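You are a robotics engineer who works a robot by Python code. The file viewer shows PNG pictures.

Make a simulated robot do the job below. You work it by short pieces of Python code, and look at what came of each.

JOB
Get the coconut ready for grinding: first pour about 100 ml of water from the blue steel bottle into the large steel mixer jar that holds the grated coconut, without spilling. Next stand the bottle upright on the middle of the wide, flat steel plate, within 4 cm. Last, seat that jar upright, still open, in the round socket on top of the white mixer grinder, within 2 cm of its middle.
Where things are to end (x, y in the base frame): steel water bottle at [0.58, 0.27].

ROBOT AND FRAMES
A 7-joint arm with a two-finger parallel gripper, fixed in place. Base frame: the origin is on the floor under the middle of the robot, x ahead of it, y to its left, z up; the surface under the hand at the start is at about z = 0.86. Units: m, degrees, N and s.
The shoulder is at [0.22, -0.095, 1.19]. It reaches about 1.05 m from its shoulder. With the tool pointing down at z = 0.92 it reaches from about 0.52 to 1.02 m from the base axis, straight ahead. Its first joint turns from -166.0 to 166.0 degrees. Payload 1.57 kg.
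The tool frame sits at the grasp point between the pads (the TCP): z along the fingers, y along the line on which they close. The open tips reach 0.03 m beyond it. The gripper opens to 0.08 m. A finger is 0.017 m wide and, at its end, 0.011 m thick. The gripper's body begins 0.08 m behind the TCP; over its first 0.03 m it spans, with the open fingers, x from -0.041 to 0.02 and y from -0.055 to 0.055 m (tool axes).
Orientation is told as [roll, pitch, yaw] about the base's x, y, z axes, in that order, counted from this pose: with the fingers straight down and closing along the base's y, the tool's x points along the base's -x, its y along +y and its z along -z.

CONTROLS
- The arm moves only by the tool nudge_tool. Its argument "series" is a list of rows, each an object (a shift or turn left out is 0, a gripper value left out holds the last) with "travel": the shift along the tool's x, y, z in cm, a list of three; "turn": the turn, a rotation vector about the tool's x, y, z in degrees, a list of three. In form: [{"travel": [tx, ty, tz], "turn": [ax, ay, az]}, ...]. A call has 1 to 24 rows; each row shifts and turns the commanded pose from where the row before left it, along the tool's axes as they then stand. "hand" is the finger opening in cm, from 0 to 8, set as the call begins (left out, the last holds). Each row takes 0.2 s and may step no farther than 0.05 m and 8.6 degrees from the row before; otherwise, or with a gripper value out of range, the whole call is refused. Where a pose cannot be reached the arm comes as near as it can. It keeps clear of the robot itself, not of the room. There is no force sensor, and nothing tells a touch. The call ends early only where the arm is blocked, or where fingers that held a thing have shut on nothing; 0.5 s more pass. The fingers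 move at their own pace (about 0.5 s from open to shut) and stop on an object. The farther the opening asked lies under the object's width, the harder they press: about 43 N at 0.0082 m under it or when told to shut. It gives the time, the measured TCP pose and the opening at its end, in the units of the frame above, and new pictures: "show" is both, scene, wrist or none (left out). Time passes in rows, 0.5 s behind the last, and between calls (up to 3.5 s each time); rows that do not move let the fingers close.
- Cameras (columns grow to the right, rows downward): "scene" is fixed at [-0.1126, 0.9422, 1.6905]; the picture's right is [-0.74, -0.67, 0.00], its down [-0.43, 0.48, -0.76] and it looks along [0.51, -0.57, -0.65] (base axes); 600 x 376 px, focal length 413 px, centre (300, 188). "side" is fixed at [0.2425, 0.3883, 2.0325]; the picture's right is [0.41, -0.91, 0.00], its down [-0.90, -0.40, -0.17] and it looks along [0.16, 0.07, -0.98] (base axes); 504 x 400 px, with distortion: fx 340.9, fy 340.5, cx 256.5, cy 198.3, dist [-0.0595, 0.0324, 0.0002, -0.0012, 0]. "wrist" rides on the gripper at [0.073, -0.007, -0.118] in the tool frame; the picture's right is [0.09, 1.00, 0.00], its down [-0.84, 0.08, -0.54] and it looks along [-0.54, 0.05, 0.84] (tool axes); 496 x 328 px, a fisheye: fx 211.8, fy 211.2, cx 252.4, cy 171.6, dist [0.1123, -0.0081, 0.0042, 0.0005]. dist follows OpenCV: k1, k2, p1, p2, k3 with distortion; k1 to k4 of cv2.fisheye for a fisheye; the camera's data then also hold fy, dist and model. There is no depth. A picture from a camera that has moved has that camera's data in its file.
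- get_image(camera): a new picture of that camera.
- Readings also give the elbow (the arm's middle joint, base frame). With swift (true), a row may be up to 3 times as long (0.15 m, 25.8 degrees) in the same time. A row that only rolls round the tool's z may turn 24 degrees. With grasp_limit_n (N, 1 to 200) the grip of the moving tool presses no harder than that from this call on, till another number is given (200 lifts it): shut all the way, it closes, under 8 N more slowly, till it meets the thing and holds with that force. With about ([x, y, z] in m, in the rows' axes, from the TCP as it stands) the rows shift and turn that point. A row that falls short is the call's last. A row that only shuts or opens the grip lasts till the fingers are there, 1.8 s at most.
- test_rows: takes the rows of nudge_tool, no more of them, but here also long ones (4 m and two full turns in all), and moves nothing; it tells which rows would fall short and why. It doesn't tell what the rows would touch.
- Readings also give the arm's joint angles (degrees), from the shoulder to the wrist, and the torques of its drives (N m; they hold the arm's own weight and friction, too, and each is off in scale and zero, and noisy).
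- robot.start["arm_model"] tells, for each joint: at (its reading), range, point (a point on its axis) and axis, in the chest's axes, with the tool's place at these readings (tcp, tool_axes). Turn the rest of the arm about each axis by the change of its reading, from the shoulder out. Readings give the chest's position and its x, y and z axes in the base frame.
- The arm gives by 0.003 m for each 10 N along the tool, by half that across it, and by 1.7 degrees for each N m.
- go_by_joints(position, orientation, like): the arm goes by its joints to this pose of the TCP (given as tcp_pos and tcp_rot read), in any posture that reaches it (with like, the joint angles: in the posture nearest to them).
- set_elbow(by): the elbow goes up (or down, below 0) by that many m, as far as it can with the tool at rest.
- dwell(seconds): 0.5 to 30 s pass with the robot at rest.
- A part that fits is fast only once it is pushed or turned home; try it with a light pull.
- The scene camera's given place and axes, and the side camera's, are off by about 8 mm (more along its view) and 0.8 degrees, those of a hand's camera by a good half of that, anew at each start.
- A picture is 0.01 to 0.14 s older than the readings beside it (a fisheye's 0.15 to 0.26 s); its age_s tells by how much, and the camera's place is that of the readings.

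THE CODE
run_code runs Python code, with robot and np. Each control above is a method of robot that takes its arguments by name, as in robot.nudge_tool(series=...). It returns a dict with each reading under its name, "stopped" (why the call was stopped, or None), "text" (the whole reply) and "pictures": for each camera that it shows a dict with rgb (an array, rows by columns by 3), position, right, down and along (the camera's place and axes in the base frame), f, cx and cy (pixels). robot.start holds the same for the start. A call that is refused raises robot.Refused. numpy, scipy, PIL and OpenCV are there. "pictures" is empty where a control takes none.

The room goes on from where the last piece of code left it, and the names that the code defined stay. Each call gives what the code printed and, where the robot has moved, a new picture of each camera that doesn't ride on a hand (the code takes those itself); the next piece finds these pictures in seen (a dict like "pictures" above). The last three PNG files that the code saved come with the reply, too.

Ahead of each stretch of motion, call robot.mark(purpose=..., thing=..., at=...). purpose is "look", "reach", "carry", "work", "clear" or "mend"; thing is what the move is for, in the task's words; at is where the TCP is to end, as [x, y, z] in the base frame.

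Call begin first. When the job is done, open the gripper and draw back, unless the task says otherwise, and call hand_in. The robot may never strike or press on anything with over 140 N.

Request:
begin()

```text
The code runs in /workdir/runs/start0.
t: 0.0
tcp_pos: [0.3891, 0.2072, 1.347]
tcp_rot: [-0.1, -0.1, -0.1]
gripper_width: 0.0801
joint angles: [-46.6, -10.6, 12.0, 114.1, -24.7, 91.0, 30.9]
joint torques: [-0.72, -8.55, -1.12, -10.89, -0.1, -0.04, 0.04]
elbow: [0.187, -0.1218, 1.6253]
chest position: [0.2207, -0.0016, 1.1891]
chest axes: [[1.0, 0.0004, -0.0007], [-0.0004, 1.0, 0.0002], [0.0007, -0.0002, 1.0]]
at 0 s; pictures: scene, side
```

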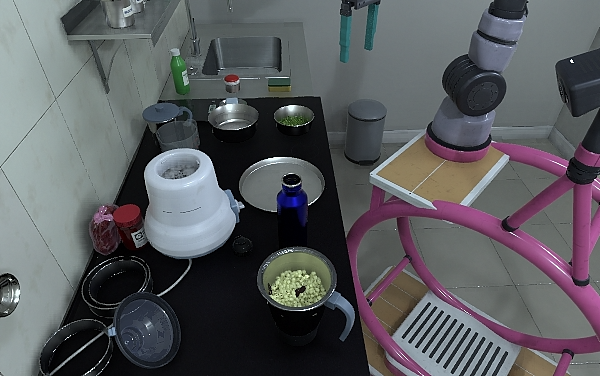

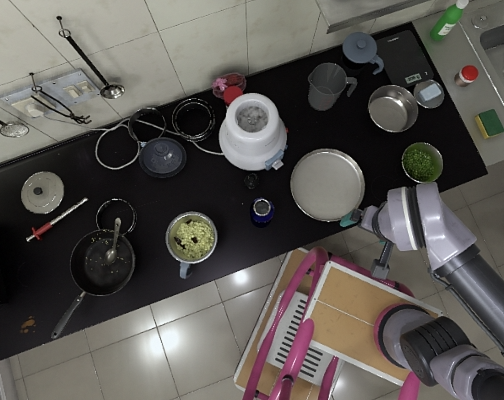

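```python
from PIL import Image
import cv2
print(robot.start.keys())
print(robot.start['text'])
print(robot.start['arm_model'])
P={}
for c in ['scene','side','wrist']:
    r=robot.get_image(camera=c)
    p=r['pictures'][c]; P[c]=p
    print(c,{k:v for k,v in p.items() if k!='rgb'})
    Image.fromarray(p['rgb']).resize((p['rgb'].shape[1]*3,p['rgb'].shape[0]*3),Image.LANCZOS).save(c+'.png')
```

```text
dict_keys(['stopped', 'text', 't', 'tcp_pos', 'tcp_rot', 'gripper_width', 'joint angles', 'joint torques', 'elbow', 'chest position', 'chest axes', 'pictures', 'arm_model'])
t: 0.0
tcp_pos: [0.3891, 0.2072, 1.347]
tcp_rot: [-0.1, -0.1, -0.1]
gripper_width: 0.0801
joint angles: [-46.6, -10.6, 12.0, 114.1, -24.7, 91.0, 30.9]
joint torques: [-0.72, -8.55, -1.12, -10.89, -0.1, -0.04, 0.04]
elbow: [0.187, -0.1218, 1.6253]
chest position: [0.2207, -0.0016, 1.1891]
chest axes: [[1.0, 0.0004, -0.0007], [-0.0004, 1.0, 0.0002], [0.0007, -0.0002, 1.0]]
{'at': [-46.58, -10.56, 12.0, 114.08, -24.72, 90.99, 30.85], 'range': [[-164.0, 164.0], [-84.0, 118.0], [-147.0, 147.0], [2.0, 147.0], [-164.0, 164.0], [-164.0, 164.0], [-172.0, 172.0]], 'point': [[-0.0007, -0.0948, -0.1494], [-0.0008, -0.0948, 0.0006], [-0.0173, -0.1121, 0.1288], [-0.0352, -0.1184, 0.4351], [0.0324, -0.008, 0.4453], [0.1679, 0.2075, 0.3831], [0.168, 0.2075, 0.3131]], 'axis': [[0.0007, -0.0002, -1.0], [-0.7263, 0.6874, -0.0006], [-0.1267, -0.133, 0.983], [-0.8509, 0.5239, -0.0388], [0.5172, 0.8224, -0.2371], [-0.444, 0.7431, -0.5006], [0.0006, -0.0003, -1.0]], 'slides': [False, False, False, False, False, False, False], 'tcp': [0.168, 0.2074, 0.1581], 'tool_axes': [[-1.0, -0.0003, -0.0006], [-0.0003, 1.0, -0.0003], [0.0006, -0.0003, -1.0]]}
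scene {'position': array([-0.1126,  0.9422,  1.6905]), 'right': array([-0.7449, -0.6671,  0.    ]), 'down': array([-0.4342,  0.4848, -0.7593]), 'along': array([ 0.5065, -0.5656, -0.6508]), 'f': 413.1, 'cx': 300.0, 'cy': 188.0, 'age_s': 0.03}
side {'position': array([0.2425, 0.3883, 2.0325]), 'right': array([ 0.4071, -0.9134,  0.    ]), 'down': array([-0.8997, -0.401 , -0.1725]), 'along': array([ 0.1576,  0.0702, -0.985 ]), 'f': 340.9, 'cx': 256.5, 'cy': 198.3, 'fy': 340.5, 'dist': array([-0.0595,  0.0324,  0.0002, -0.0012,  0.    ]), 'model': 'radial', 'age_s': 0.031}
wrist {'position': array([0.3158, 0.1993, 1.4639]), 'right': array([-0.0934,  0.9956, -0.0018]), 'down': array([0.8375, 0.0795, 0.5407]), 'along': array([ 0.5385,  0.049 , -0.8412]), 'f': 211.8, 'cx': 252.4, 'cy': 171.6, 'fy': 211.2, 'dist': array([ 0.1123, -0.0081,  0.0042,  0.0005]), 'model': 'fisheye', 'age_s': 0.167}
at 0 s; pictures: scene.png, side.png, wrist.png
```

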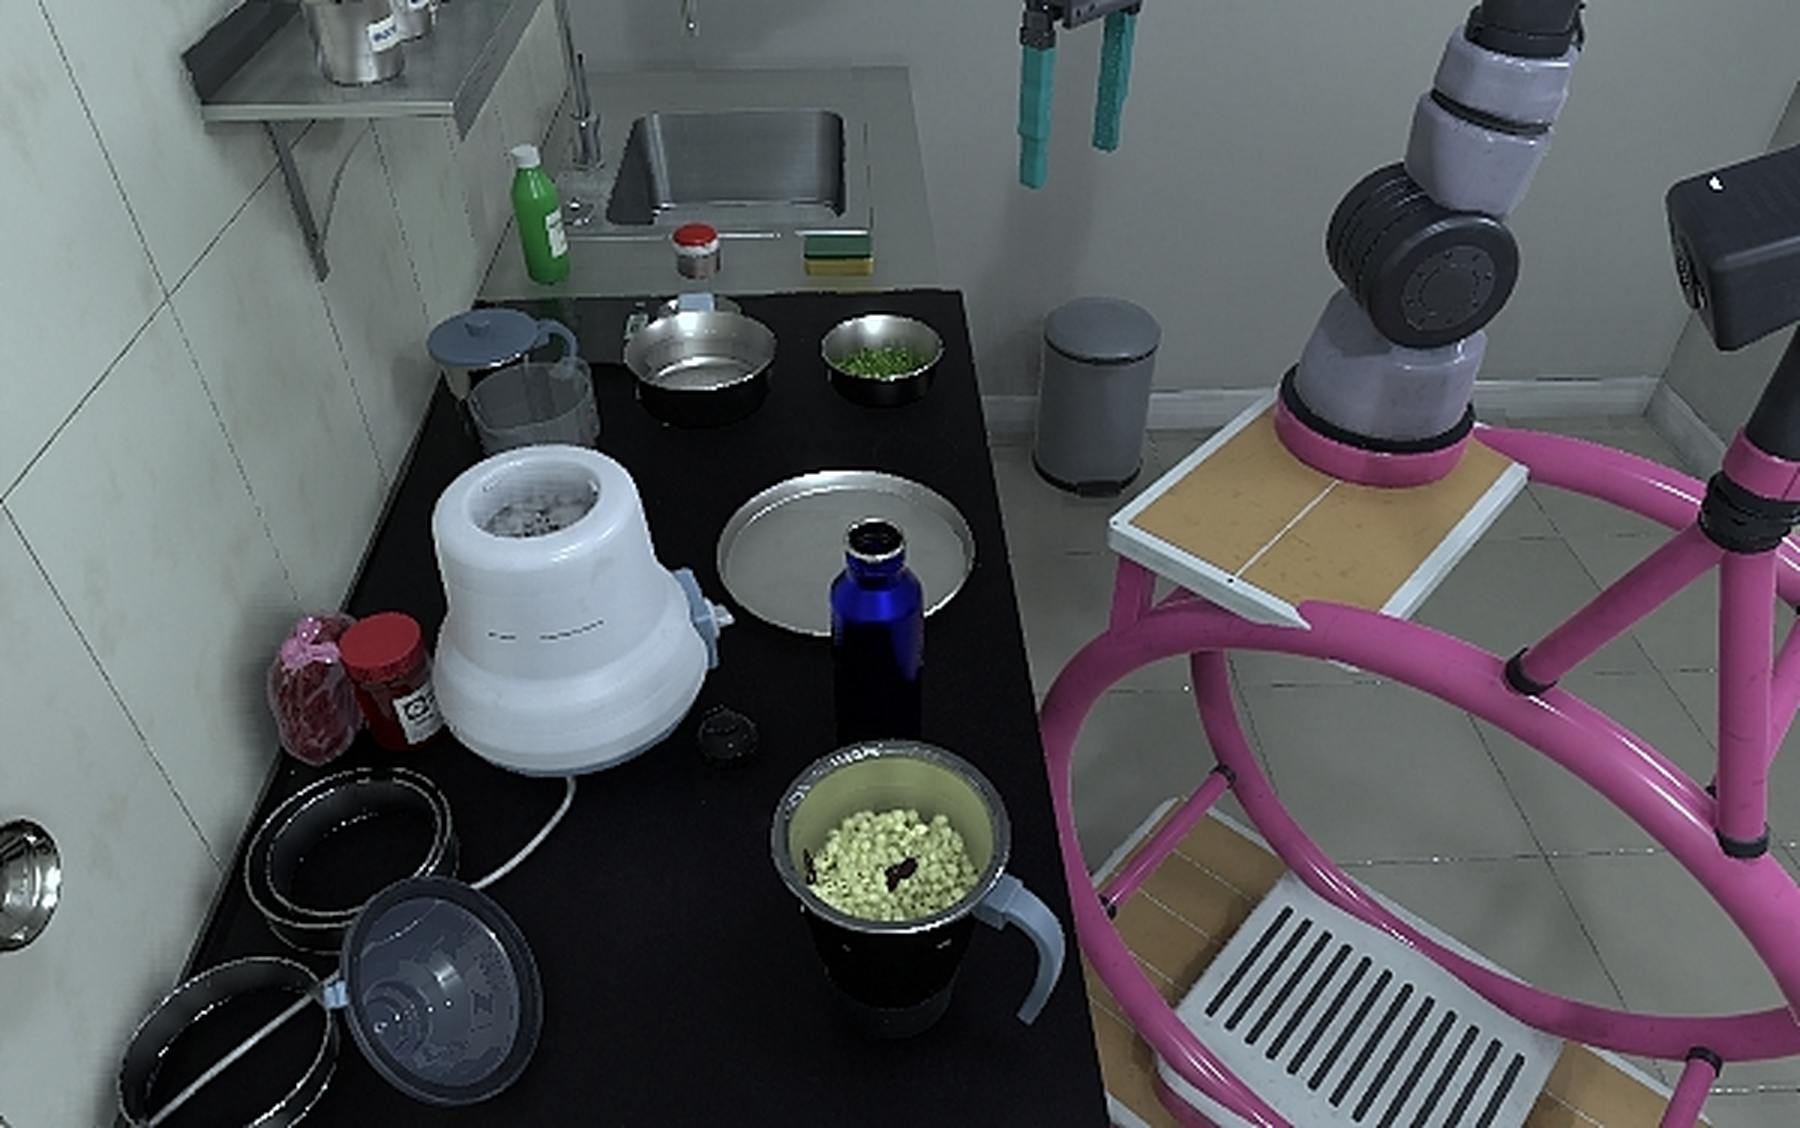

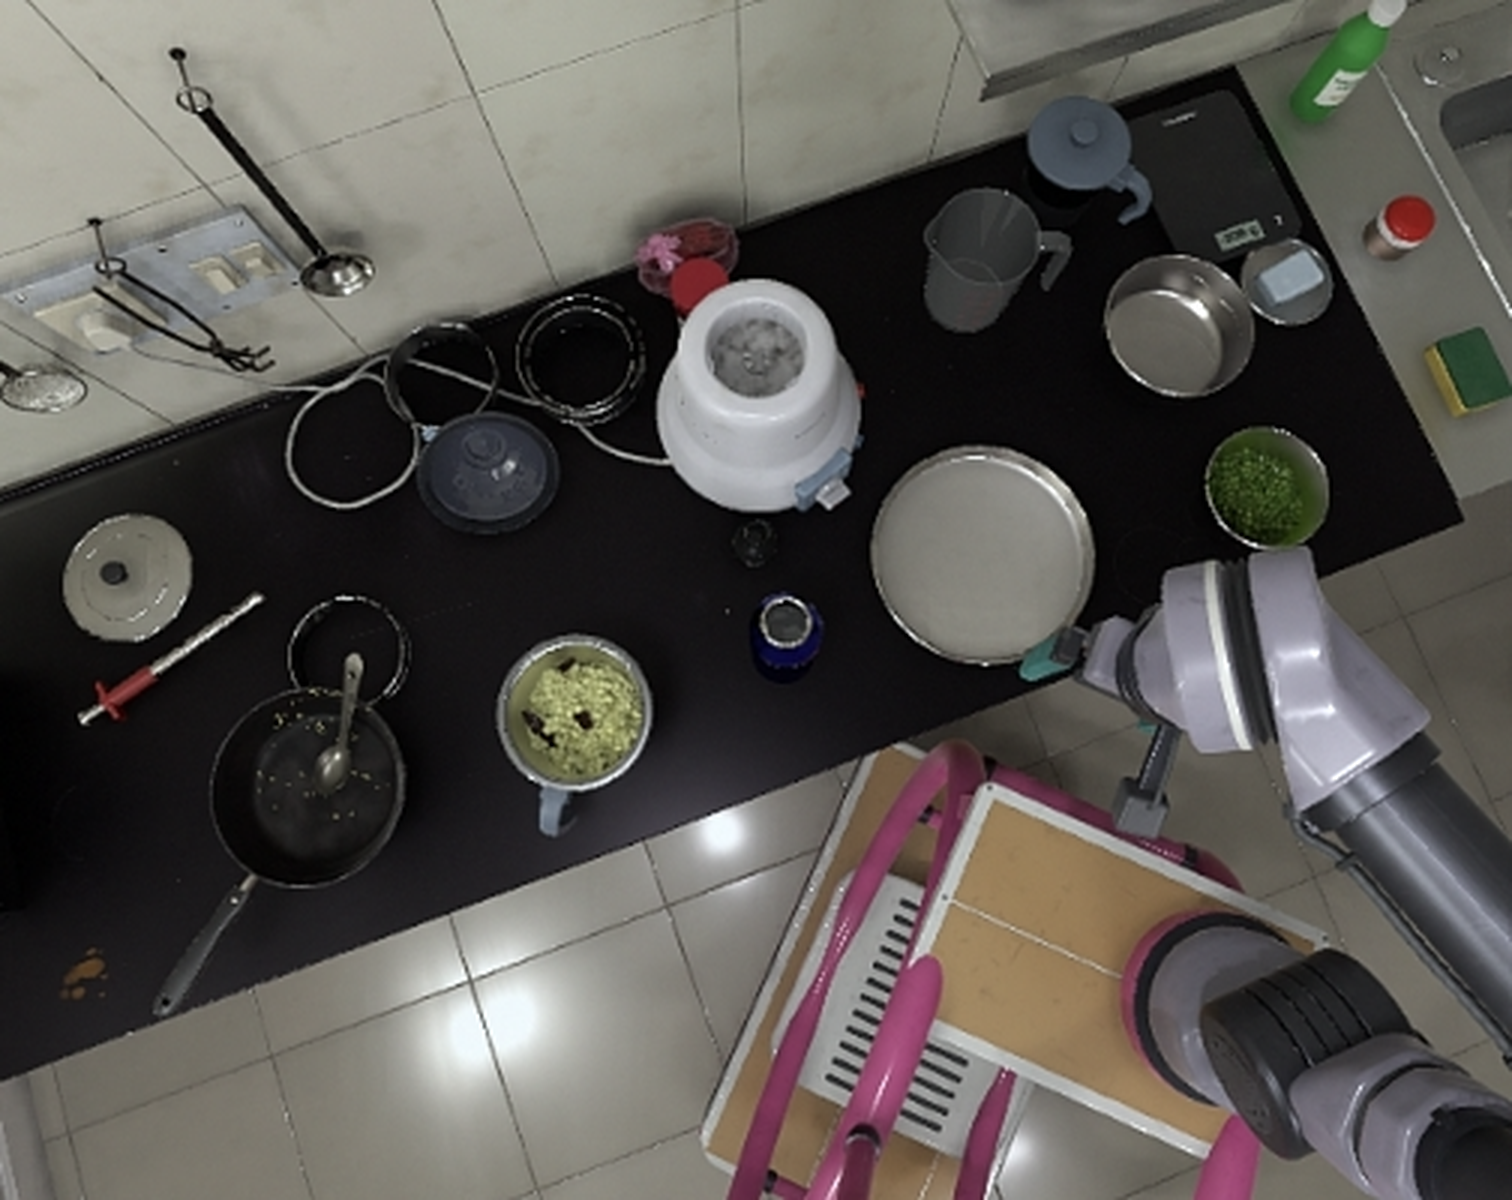

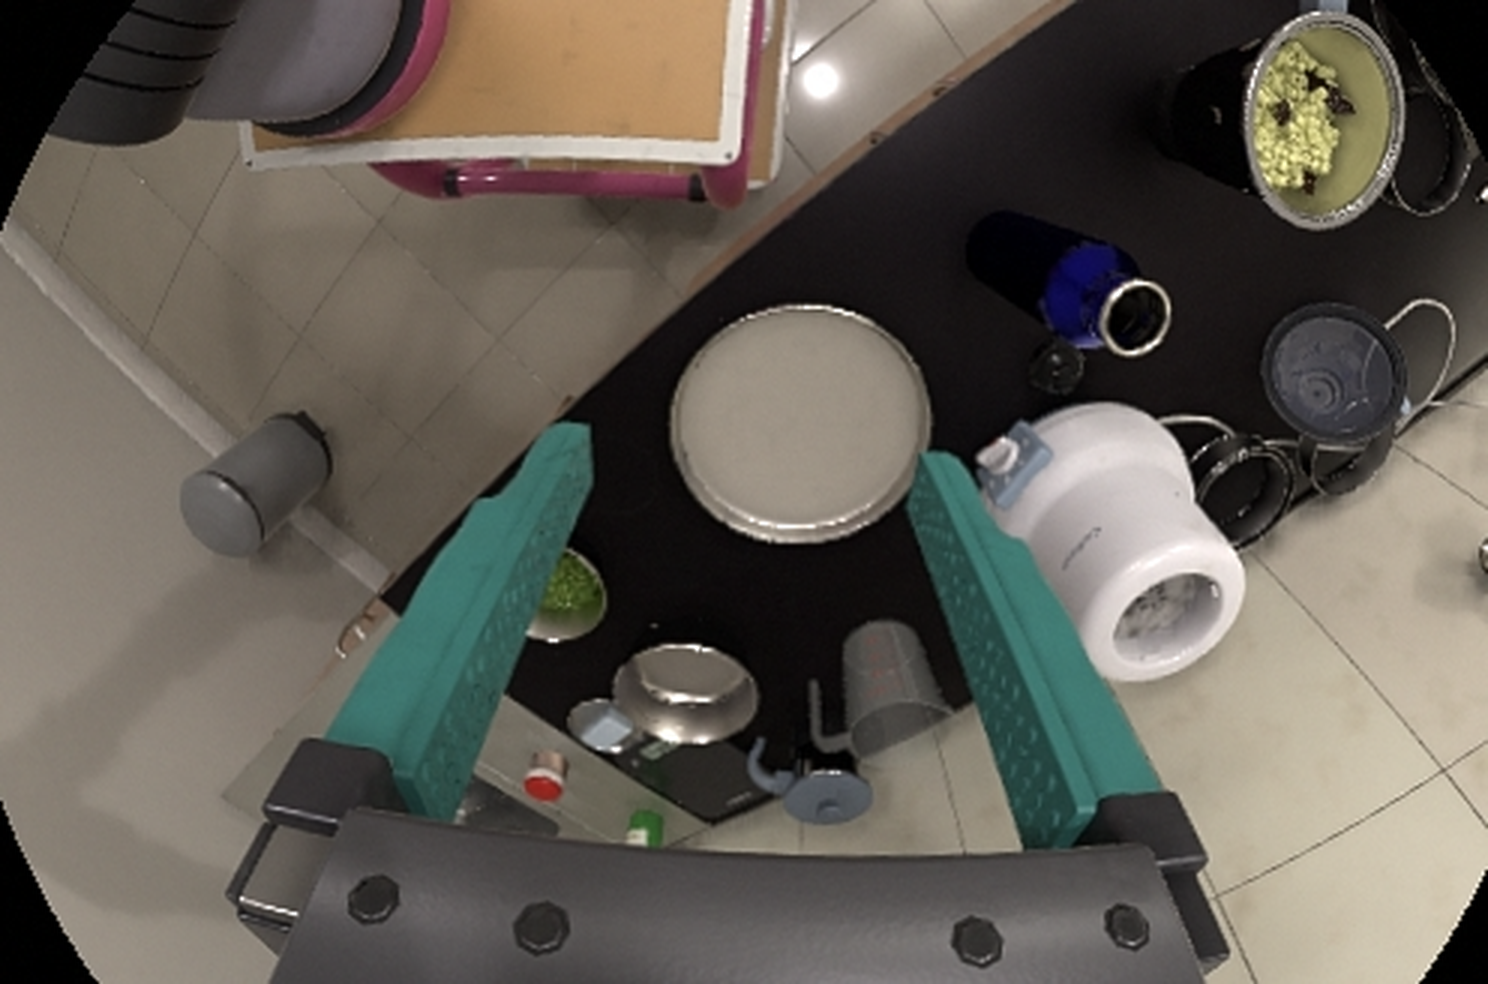

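```python
from scipy.spatial.transform import Rotation as Rot
from scipy.optimize import least_squares
def KK(p): return np.array([[p['f'],0,p['cx']],[0,p.get('fy',p['f']),p['cy']],[0,0,1.]])
def RC(p):
    R=np.array([p['right'],p['down'],p['along']],float).T
    u,s,v=np.linalg.svd(R); return u@v
def proj(p,X):
    X=np.atleast_2d(np.array(X,float)); c=(X-p['position'])@RC(p)
    m=p.get('model')
    if m=='fisheye':
        r=np.hypot(c[:,0],c[:,1])+1e-12; th=np.arctan2(r,c[:,2]); k=p['dist']
        td=th*(1+k[0]*th**2+k[1]*th**4+k[2]*th**6+k[3]*th**8)
        return np.c_[p['cx']+p['f']*td*c[:,0]/r,p['cy']+p['fy']*td*c[:,1]/r]
    d=np.array(p['dist'],float) if m else np.zeros(5)
    return cv2.projectPoints(c.reshape(-1,1,3),np.zeros(3),np.zeros(3),KK(p),d)[0].reshape(-1,2)
def ray(p,uv):
    uv=np.atleast_2d(np.array(uv,float)); m=p.get('model')
    if m=='fisheye':
        a=(uv[:,0]-p['cx'])/p['f']; b=(uv[:,1]-p['cy'])/p['fy']; td=np.hypot(a,b)+1e-12;k=p['dist']
        T=np.linspace(0,1.8,4000); TD=T*(1+k[0]*T**2+k[1]*T**4+k[2]*T**6+k[3]*T**8)
        th=np.interp(td,TD,T); c=np.c_[np.sin(th)*a/td,np.sin(th)*b/td,np.cos(th)]
    else:
        d=np.array(p['dist'],float) if m else np.zeros(5)
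        n=cv2.undistortPoints(uv.reshape(-1,1,2),KK(p),d).reshape(-1,2); c=np.c_[n,np.ones(len(n))]
    c/=np.linalg.norm(c,axis=1)[:,None]
    return c@RC(p).T
def atz(p,uv,z):
    d=ray(p,uv); return p['position']+d*((z-p['position'][2])/d[:,2])[:,None]
def tri(obs):
    A=np.zeros((3,3));b=np.zeros(3)
    for p,uv in obs:
        d=ray(p,uv)[0];M=np.eye(3)-np.outer(d,d);A+=M;b+=M@p['position']
    X=np.linalg.solve(A,b)
    return X,[np.round(proj(p,X)[0]-uv,1) for p,uv in obs]
def grab(c,n=6):
    ims=[]
    for i in range(n):
        p=robot.get_image(camera=c)['pictures'][c]; ims.append(p['rgb'].astype(float))
    p=dict(p);p['rgb']=np.mean(ims,0);return p
from PIL import ImageDraw
def crop(p,box,s,name=None,gamma=1,pts=None,lines=None,grid=10):
    x0,y0,x1,y1=box
    a=(255*(np.clip(p['rgb'],0,255)/255.)**gamma).astype(np.uint8)
    im=Image.fromarray(a).crop(box).resize(((x1-x0)*s,(y1-y0)*s),Image.BICUBIC)
    d=ImageDraw.Draw(im)
    f=lambda u,v:((u-x0+.5)*s,(v-y0+.5)*s)
    if grid:
        for x in range(-(-x0//grid)*grid,x1,grid):
            X=f(x,0)[0]; d.line([X,0,X,8],fill='yellow'); d.text((X+2,8),str(x),fill='yellow')
        for y in range(-(-y0//grid)*grid,y1,grid):
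            Y=f(0,y)[1]; d.line([0,Y,8,Y],fill='yellow'); d.text((10,Y-4),str(y),fill='yellow')
    if pts is not None:
        for u,v in pts:
            X,Y=f(u,v); d.ellipse([X-1.5,Y-1.5,X+1.5,Y+1.5],fill='red')
    if lines is not None:
        for L in lines: d.line([f(u,v) for u,v in L],fill=(255,60,0))
    if name: im.save(name)
    return im
P={c:grab(c,8) for c in ['scene','side','wrist']}
P0=dict(P)
crop(P['scene'],(230,150,370,360),6,'a.png',.5)
crop(P['side'],(155,170,295,290),9,'b.png',.5)
crop(P['wrist'],(310,0,480,140),8,'c.png',.5)
print(robot.get_image(camera='side')['text'])
```

```text
taken
at 0 s; pictures: a.png, b.png, c.png
```

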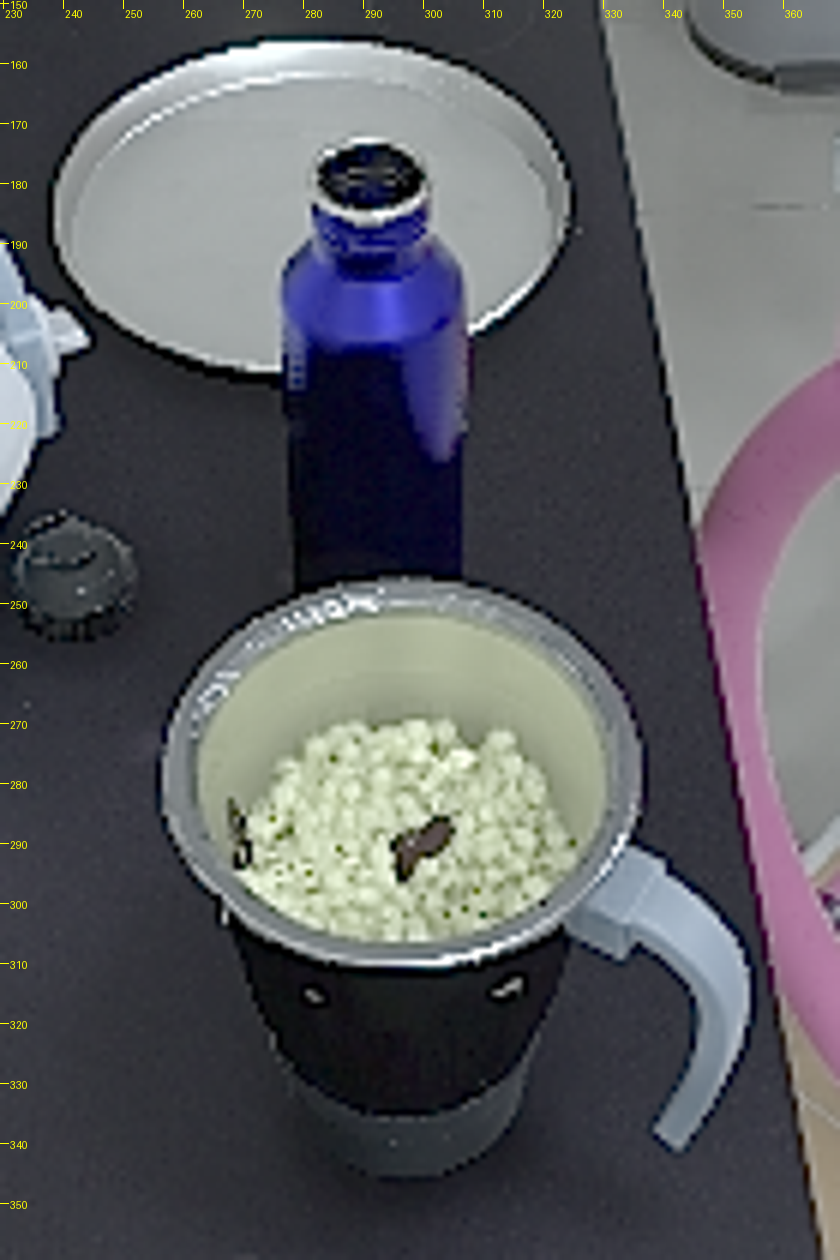

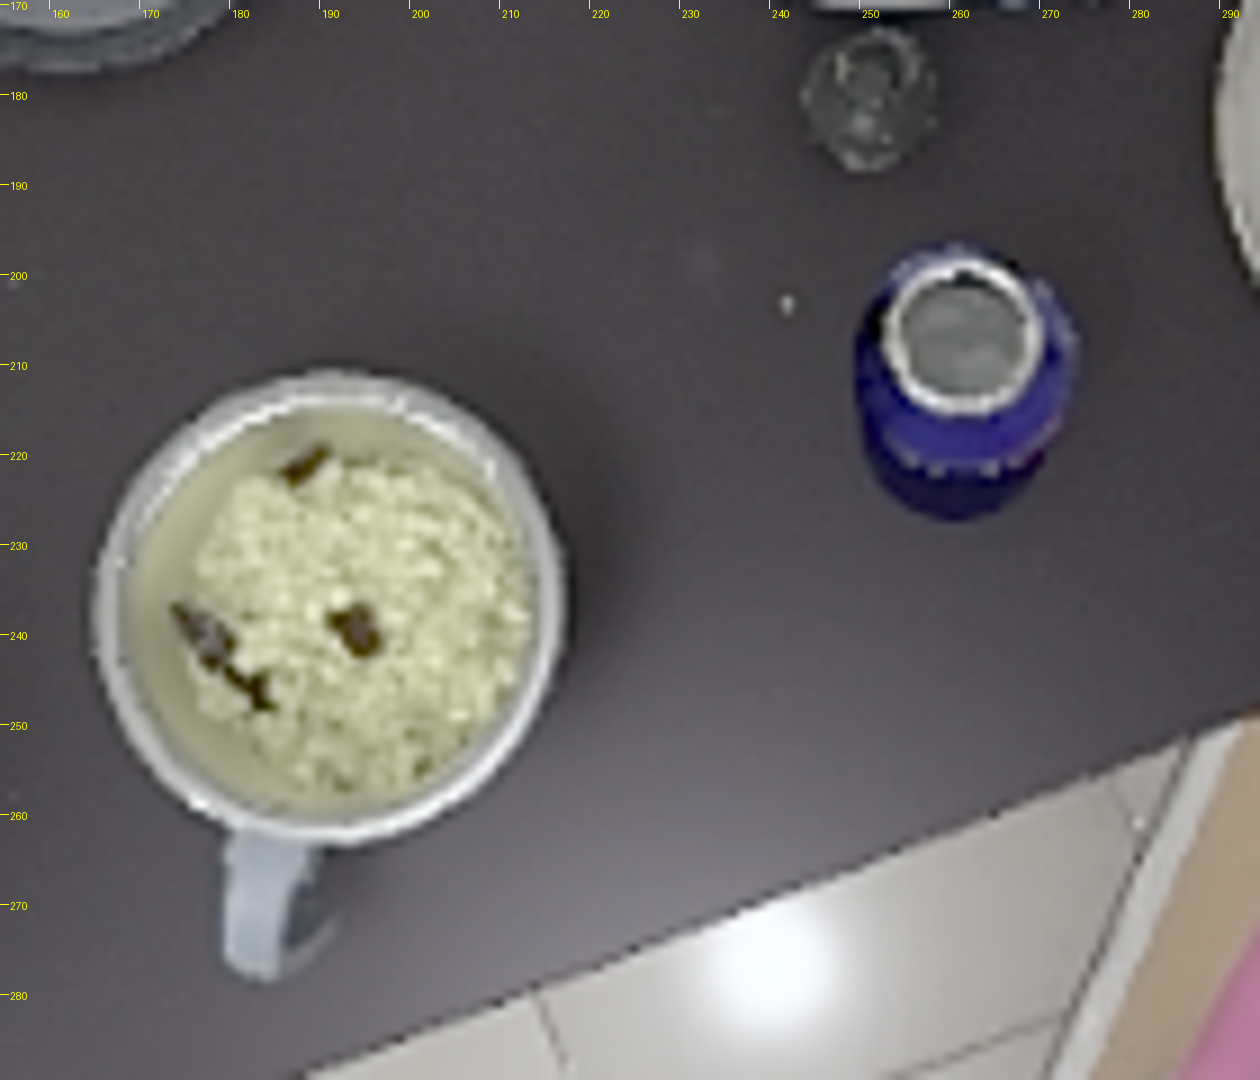

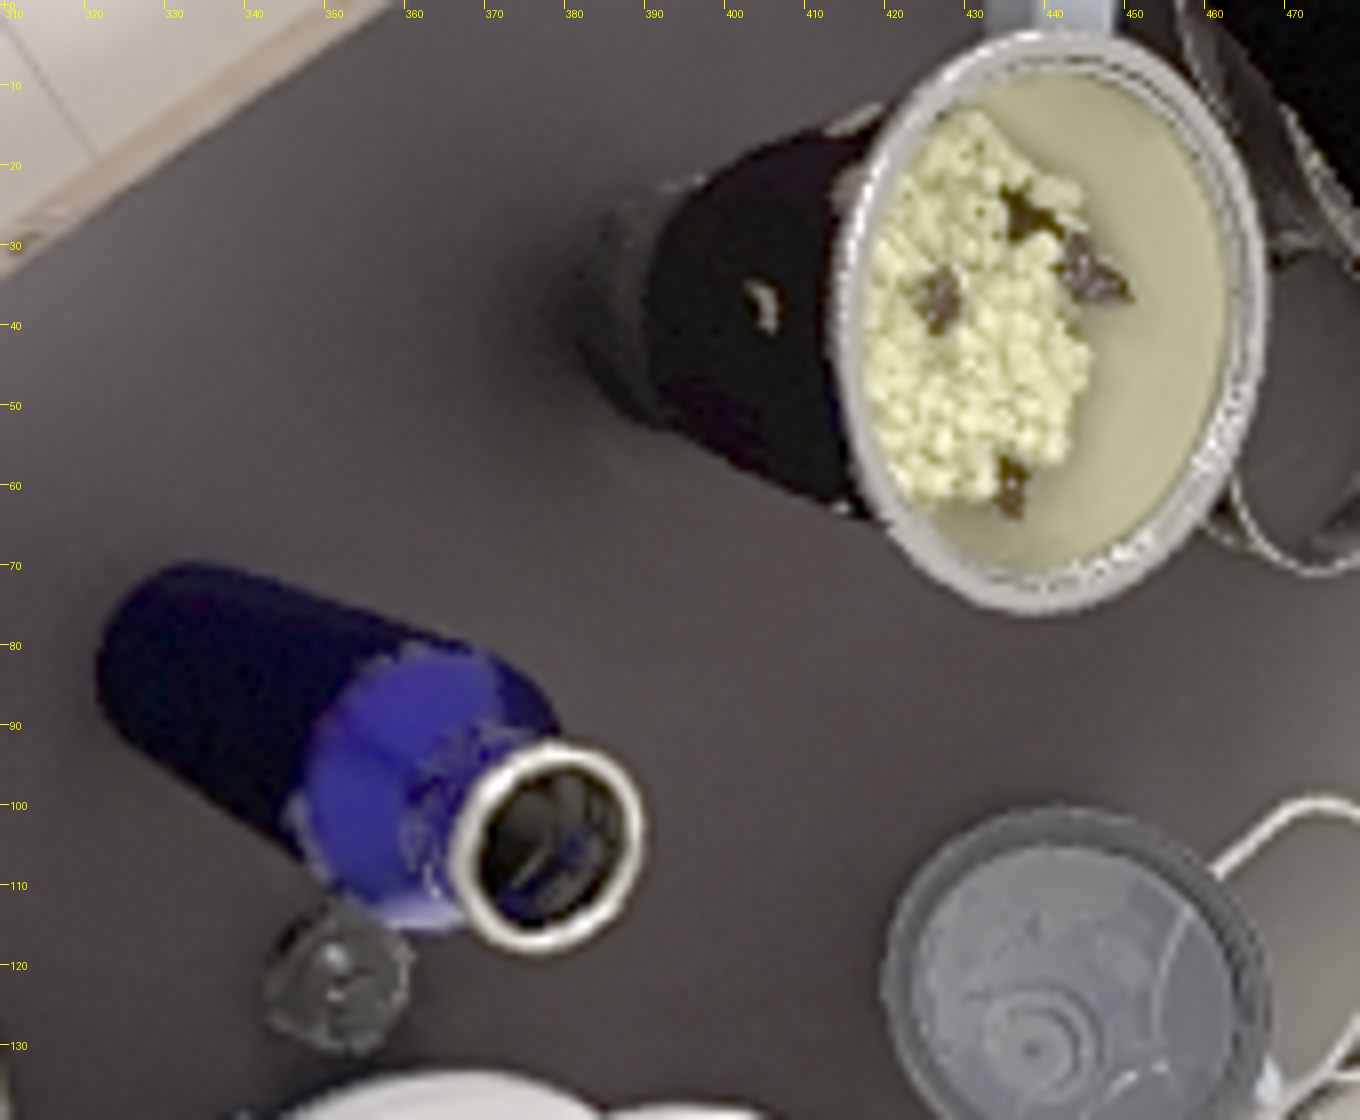

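```python
crop(P['scene'],(130,90,340,270),6,'a.png',.8)
crop(P['side'],(210,80,390,240),7,'b.png',.8)
crop(P['wrist'],(180,90,430,260),6,'c.png',.8)
sc,sd,wr=P['scene'],P['side'],P['wrist']
print('mouth',tri([(sc,(291.3,179.6)),(sd,(261.5,206.8)),(wr,(377.8,105.4))]))
print('jar',tri([(sc,(296.3,277)),(sd,(191.2,236.8)),(wr,(441,39.5))]))
print('chilli',tri([(sc,(299.5,290.5)),(sd,(194,239.5)),(wr,(426.6,37))]))
print('plate',tri([(sc,(281.3,183)),(sd,(327.5,184)),(wr,(266.5,140.5))]))
```

```text
mouth (array([0.37518527, 0.43067568, 1.11060998]), [array([-1.3, -0.4]), array([ 0.6, -0.2]), array([ 0.3, -2.1])])
jar (array([0.21980114, 0.58342743, 1.04697504]), [array([-0.6,  0.1]), array([0.3, 0.4]), array([ 0.2, -0.1])])
chilli (array([0.21583599, 0.58006466, 1.00358801]), [array([-1.1,  0.2]), array([0.6, 0.2]), array([ 0.4, -0.6])])
plate (array([0.57092055, 0.26520011, 0.88720455]), [array([-0.3,  0. ]), array([0.4, 0.2]), array([ 0.3, -0.1])])
at 0 s; pictures: a.png, b.png, c.png
```

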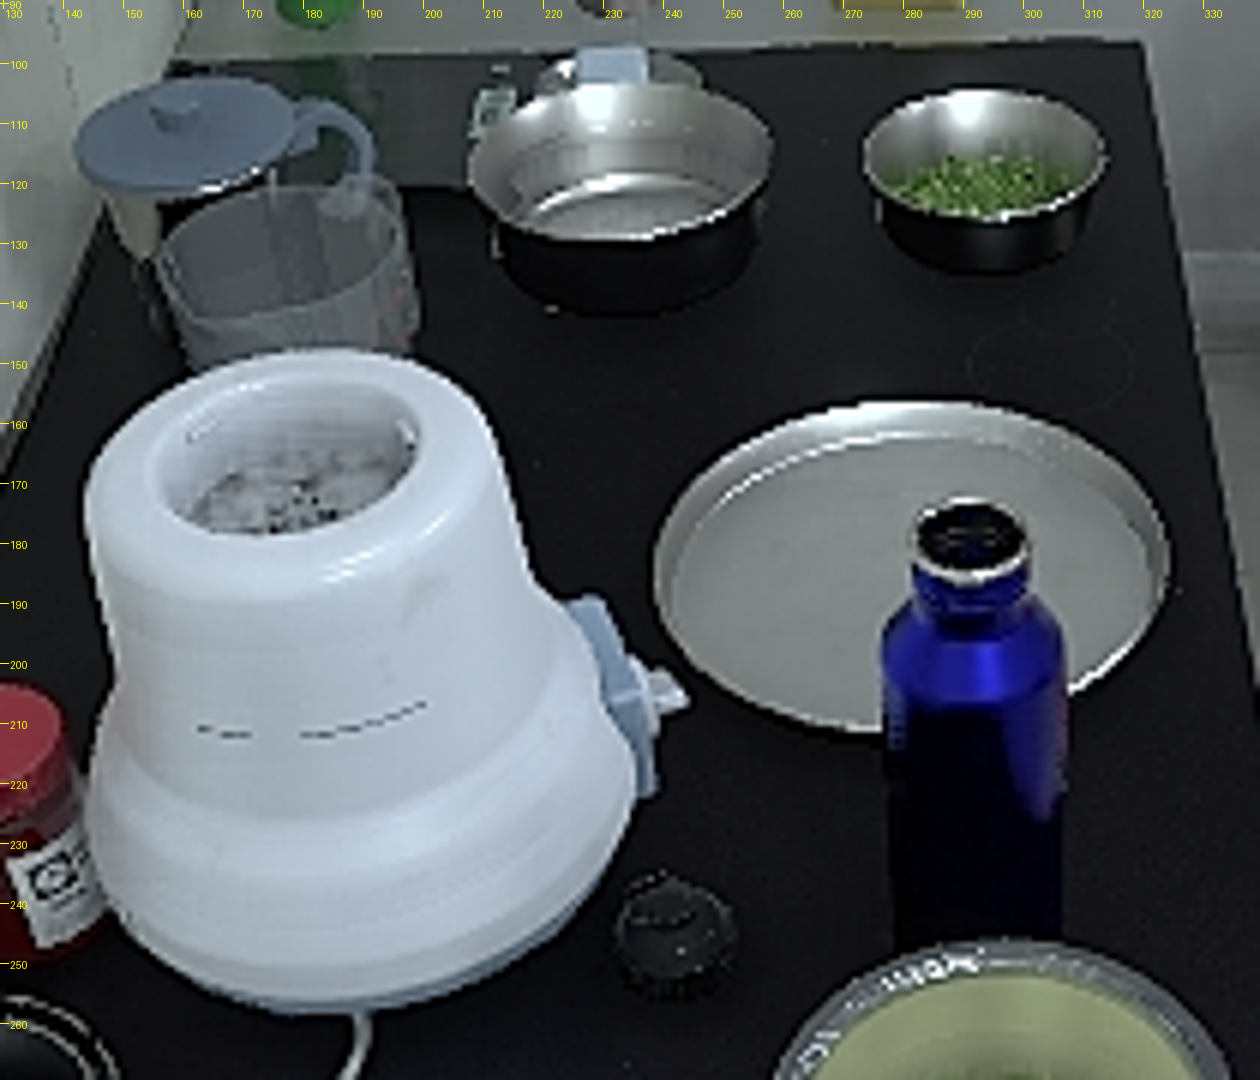

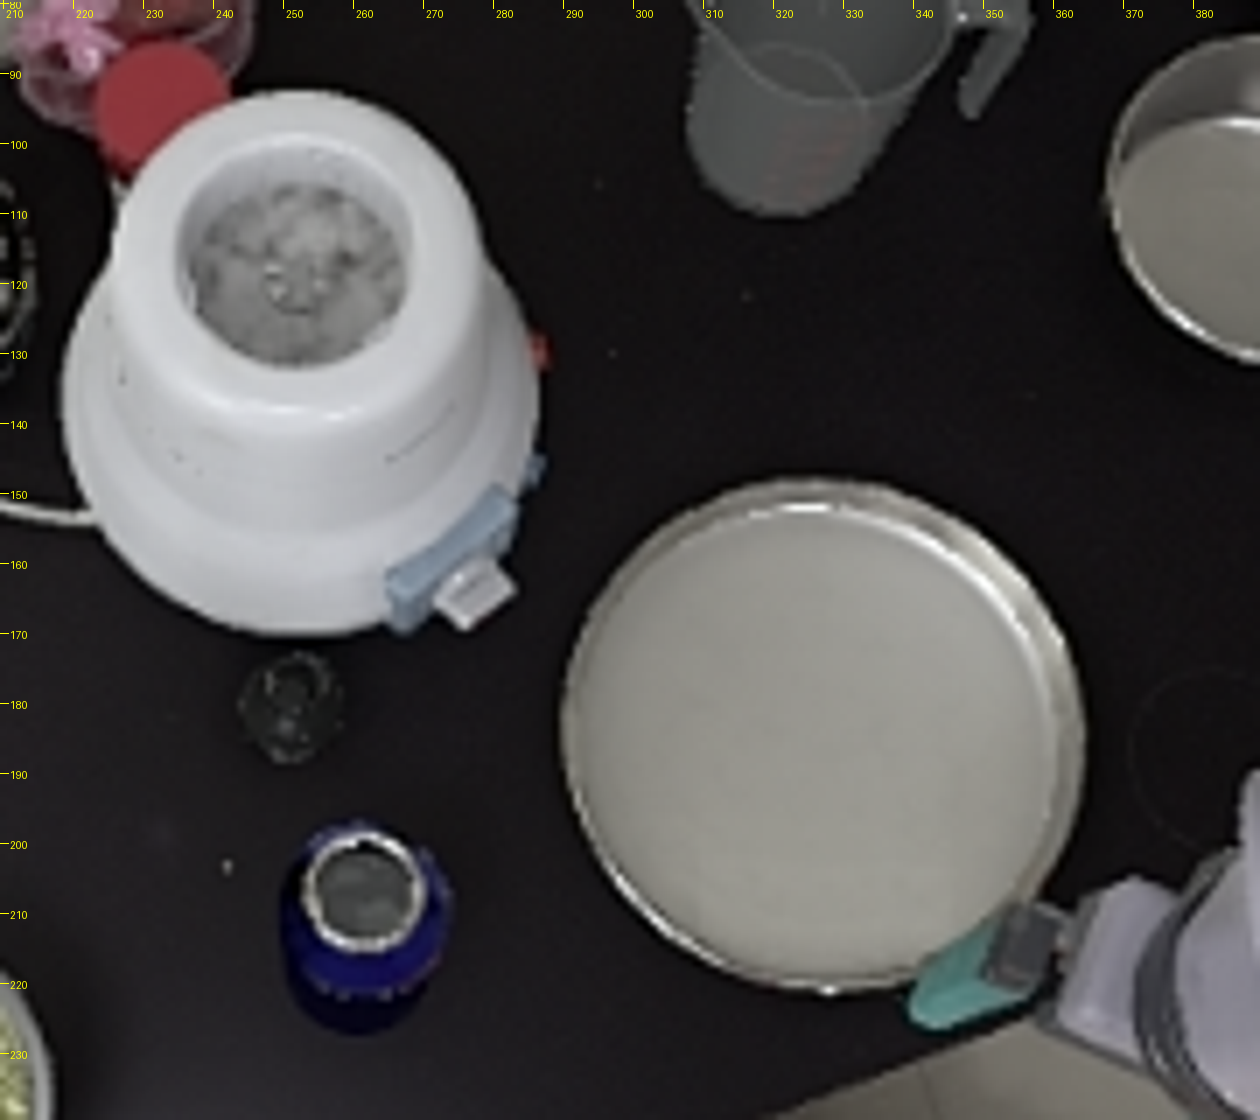

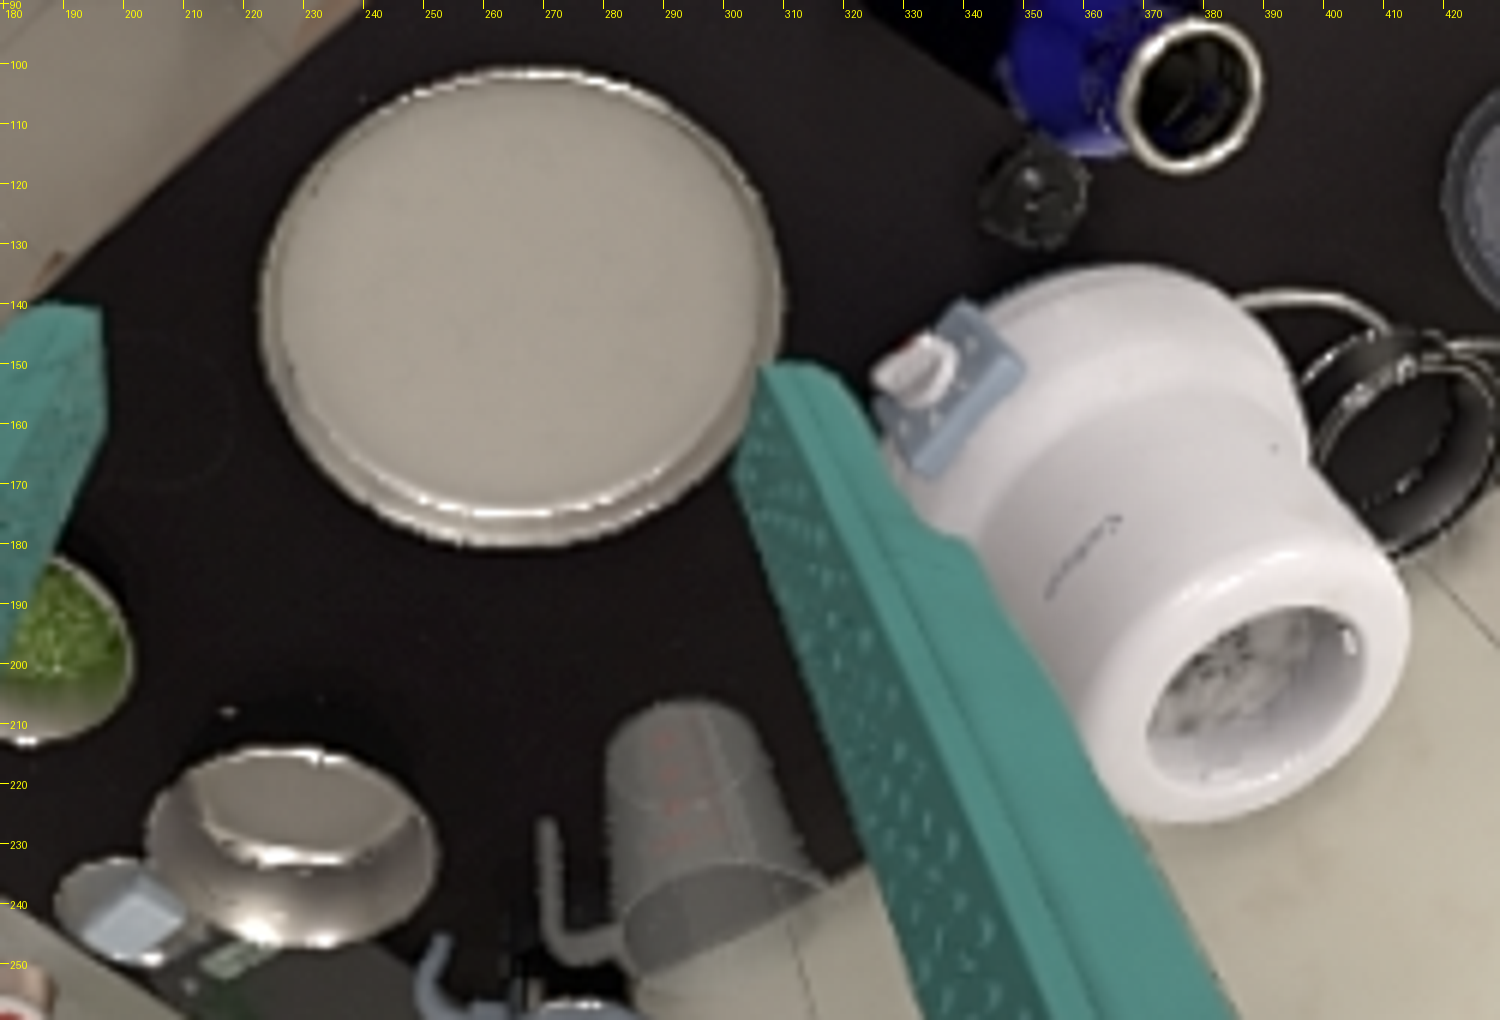

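```python
R0=np.diag([-1.,1,-1])
def Rof(rpy): return Rot.from_euler('xyz',rpy,degrees=True).as_matrix()@R0
def rpyof(R): return Rot.from_matrix(R@R0.T).as_euler('xyz',degrees=True)
T0=np.array(robot.start['tcp_pos']);RT0=Rof(robot.start['tcp_rot'])
tips=np.array([[sx*.0085,sy*y,.03] for sx in(-1,1) for sy in(-1,1) for y in (.04,.051)])
W=tips@RT0.T+T0
a=crop(sc,(325,0,395,75),10,None,.8,pts=proj(sc,W))
b=crop(sd,(330,200,400,275),10,None,.8,pts=proj(sd,W))
im=Image.new('RGB',(1400,750));im.paste(a,(0,0));im.paste(b,(700,0));im.save('a.png')
crop(wr,(160,120,350,300),7,'b.png',.8,pts=proj(wr,W))
crop(sd,(320,0,504,190),7,'c.png',.7)
print(np.c_[tips,proj(wr,W),proj(sc,W),proj(sd,W)].round(3))
```

```text
[[-8.00000e-03 -4.00000e-02  3.00000e-02  2.02801e+02  1.54714e+02
   3.60225e+02  5.00940e+01  3.81962e+02  2.32631e+02]
 [-8.00000e-03 -5.10000e-02  3.00000e-02  1.89301e+02  1.53689e+02
   3.63041e+02  4.86670e+01  3.86770e+02  2.34742e+02]
 [-8.00000e-03  4.00000e-02  3.00000e-02  3.01880e+02  1.62956e+02
   3.38571e+02  6.10730e+01  3.47067e+02  2.17333e+02]
 [-8.00000e-03  5.10000e-02  3.00000e-02  3.14691e+02  1.64114e+02
   3.35421e+02  6.26690e+01  3.42282e+02  2.15238e+02]
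 [ 8.00000e-03 -4.00000e-02  3.00000e-02  2.02349e+02  1.35008e+02
   3.66391e+02  5.21100e+01  3.79139e+02  2.40019e+02]
 [ 8.00000e-03 -5.10000e-02  3.00000e-02  1.88170e+02  1.34036e+02
   3.69192e+02  5.06560e+01  3.83965e+02  2.42141e+02]
 [ 8.00000e-03  4.00000e-02  3.00000e-02  3.06471e+02  1.44161e+02
   3.44840e+02  6.32980e+01  3.44125e+02  2.24634e+02]
 [ 8.00000e-03  5.10000e-02  3.00000e-02  3.19842e+02  1.45594e+02
   3.41704e+02  6.49260e+01  3.39324e+02  2.22526e+02]]
at 0 s; pictures: a.png, b.png, c.png
```

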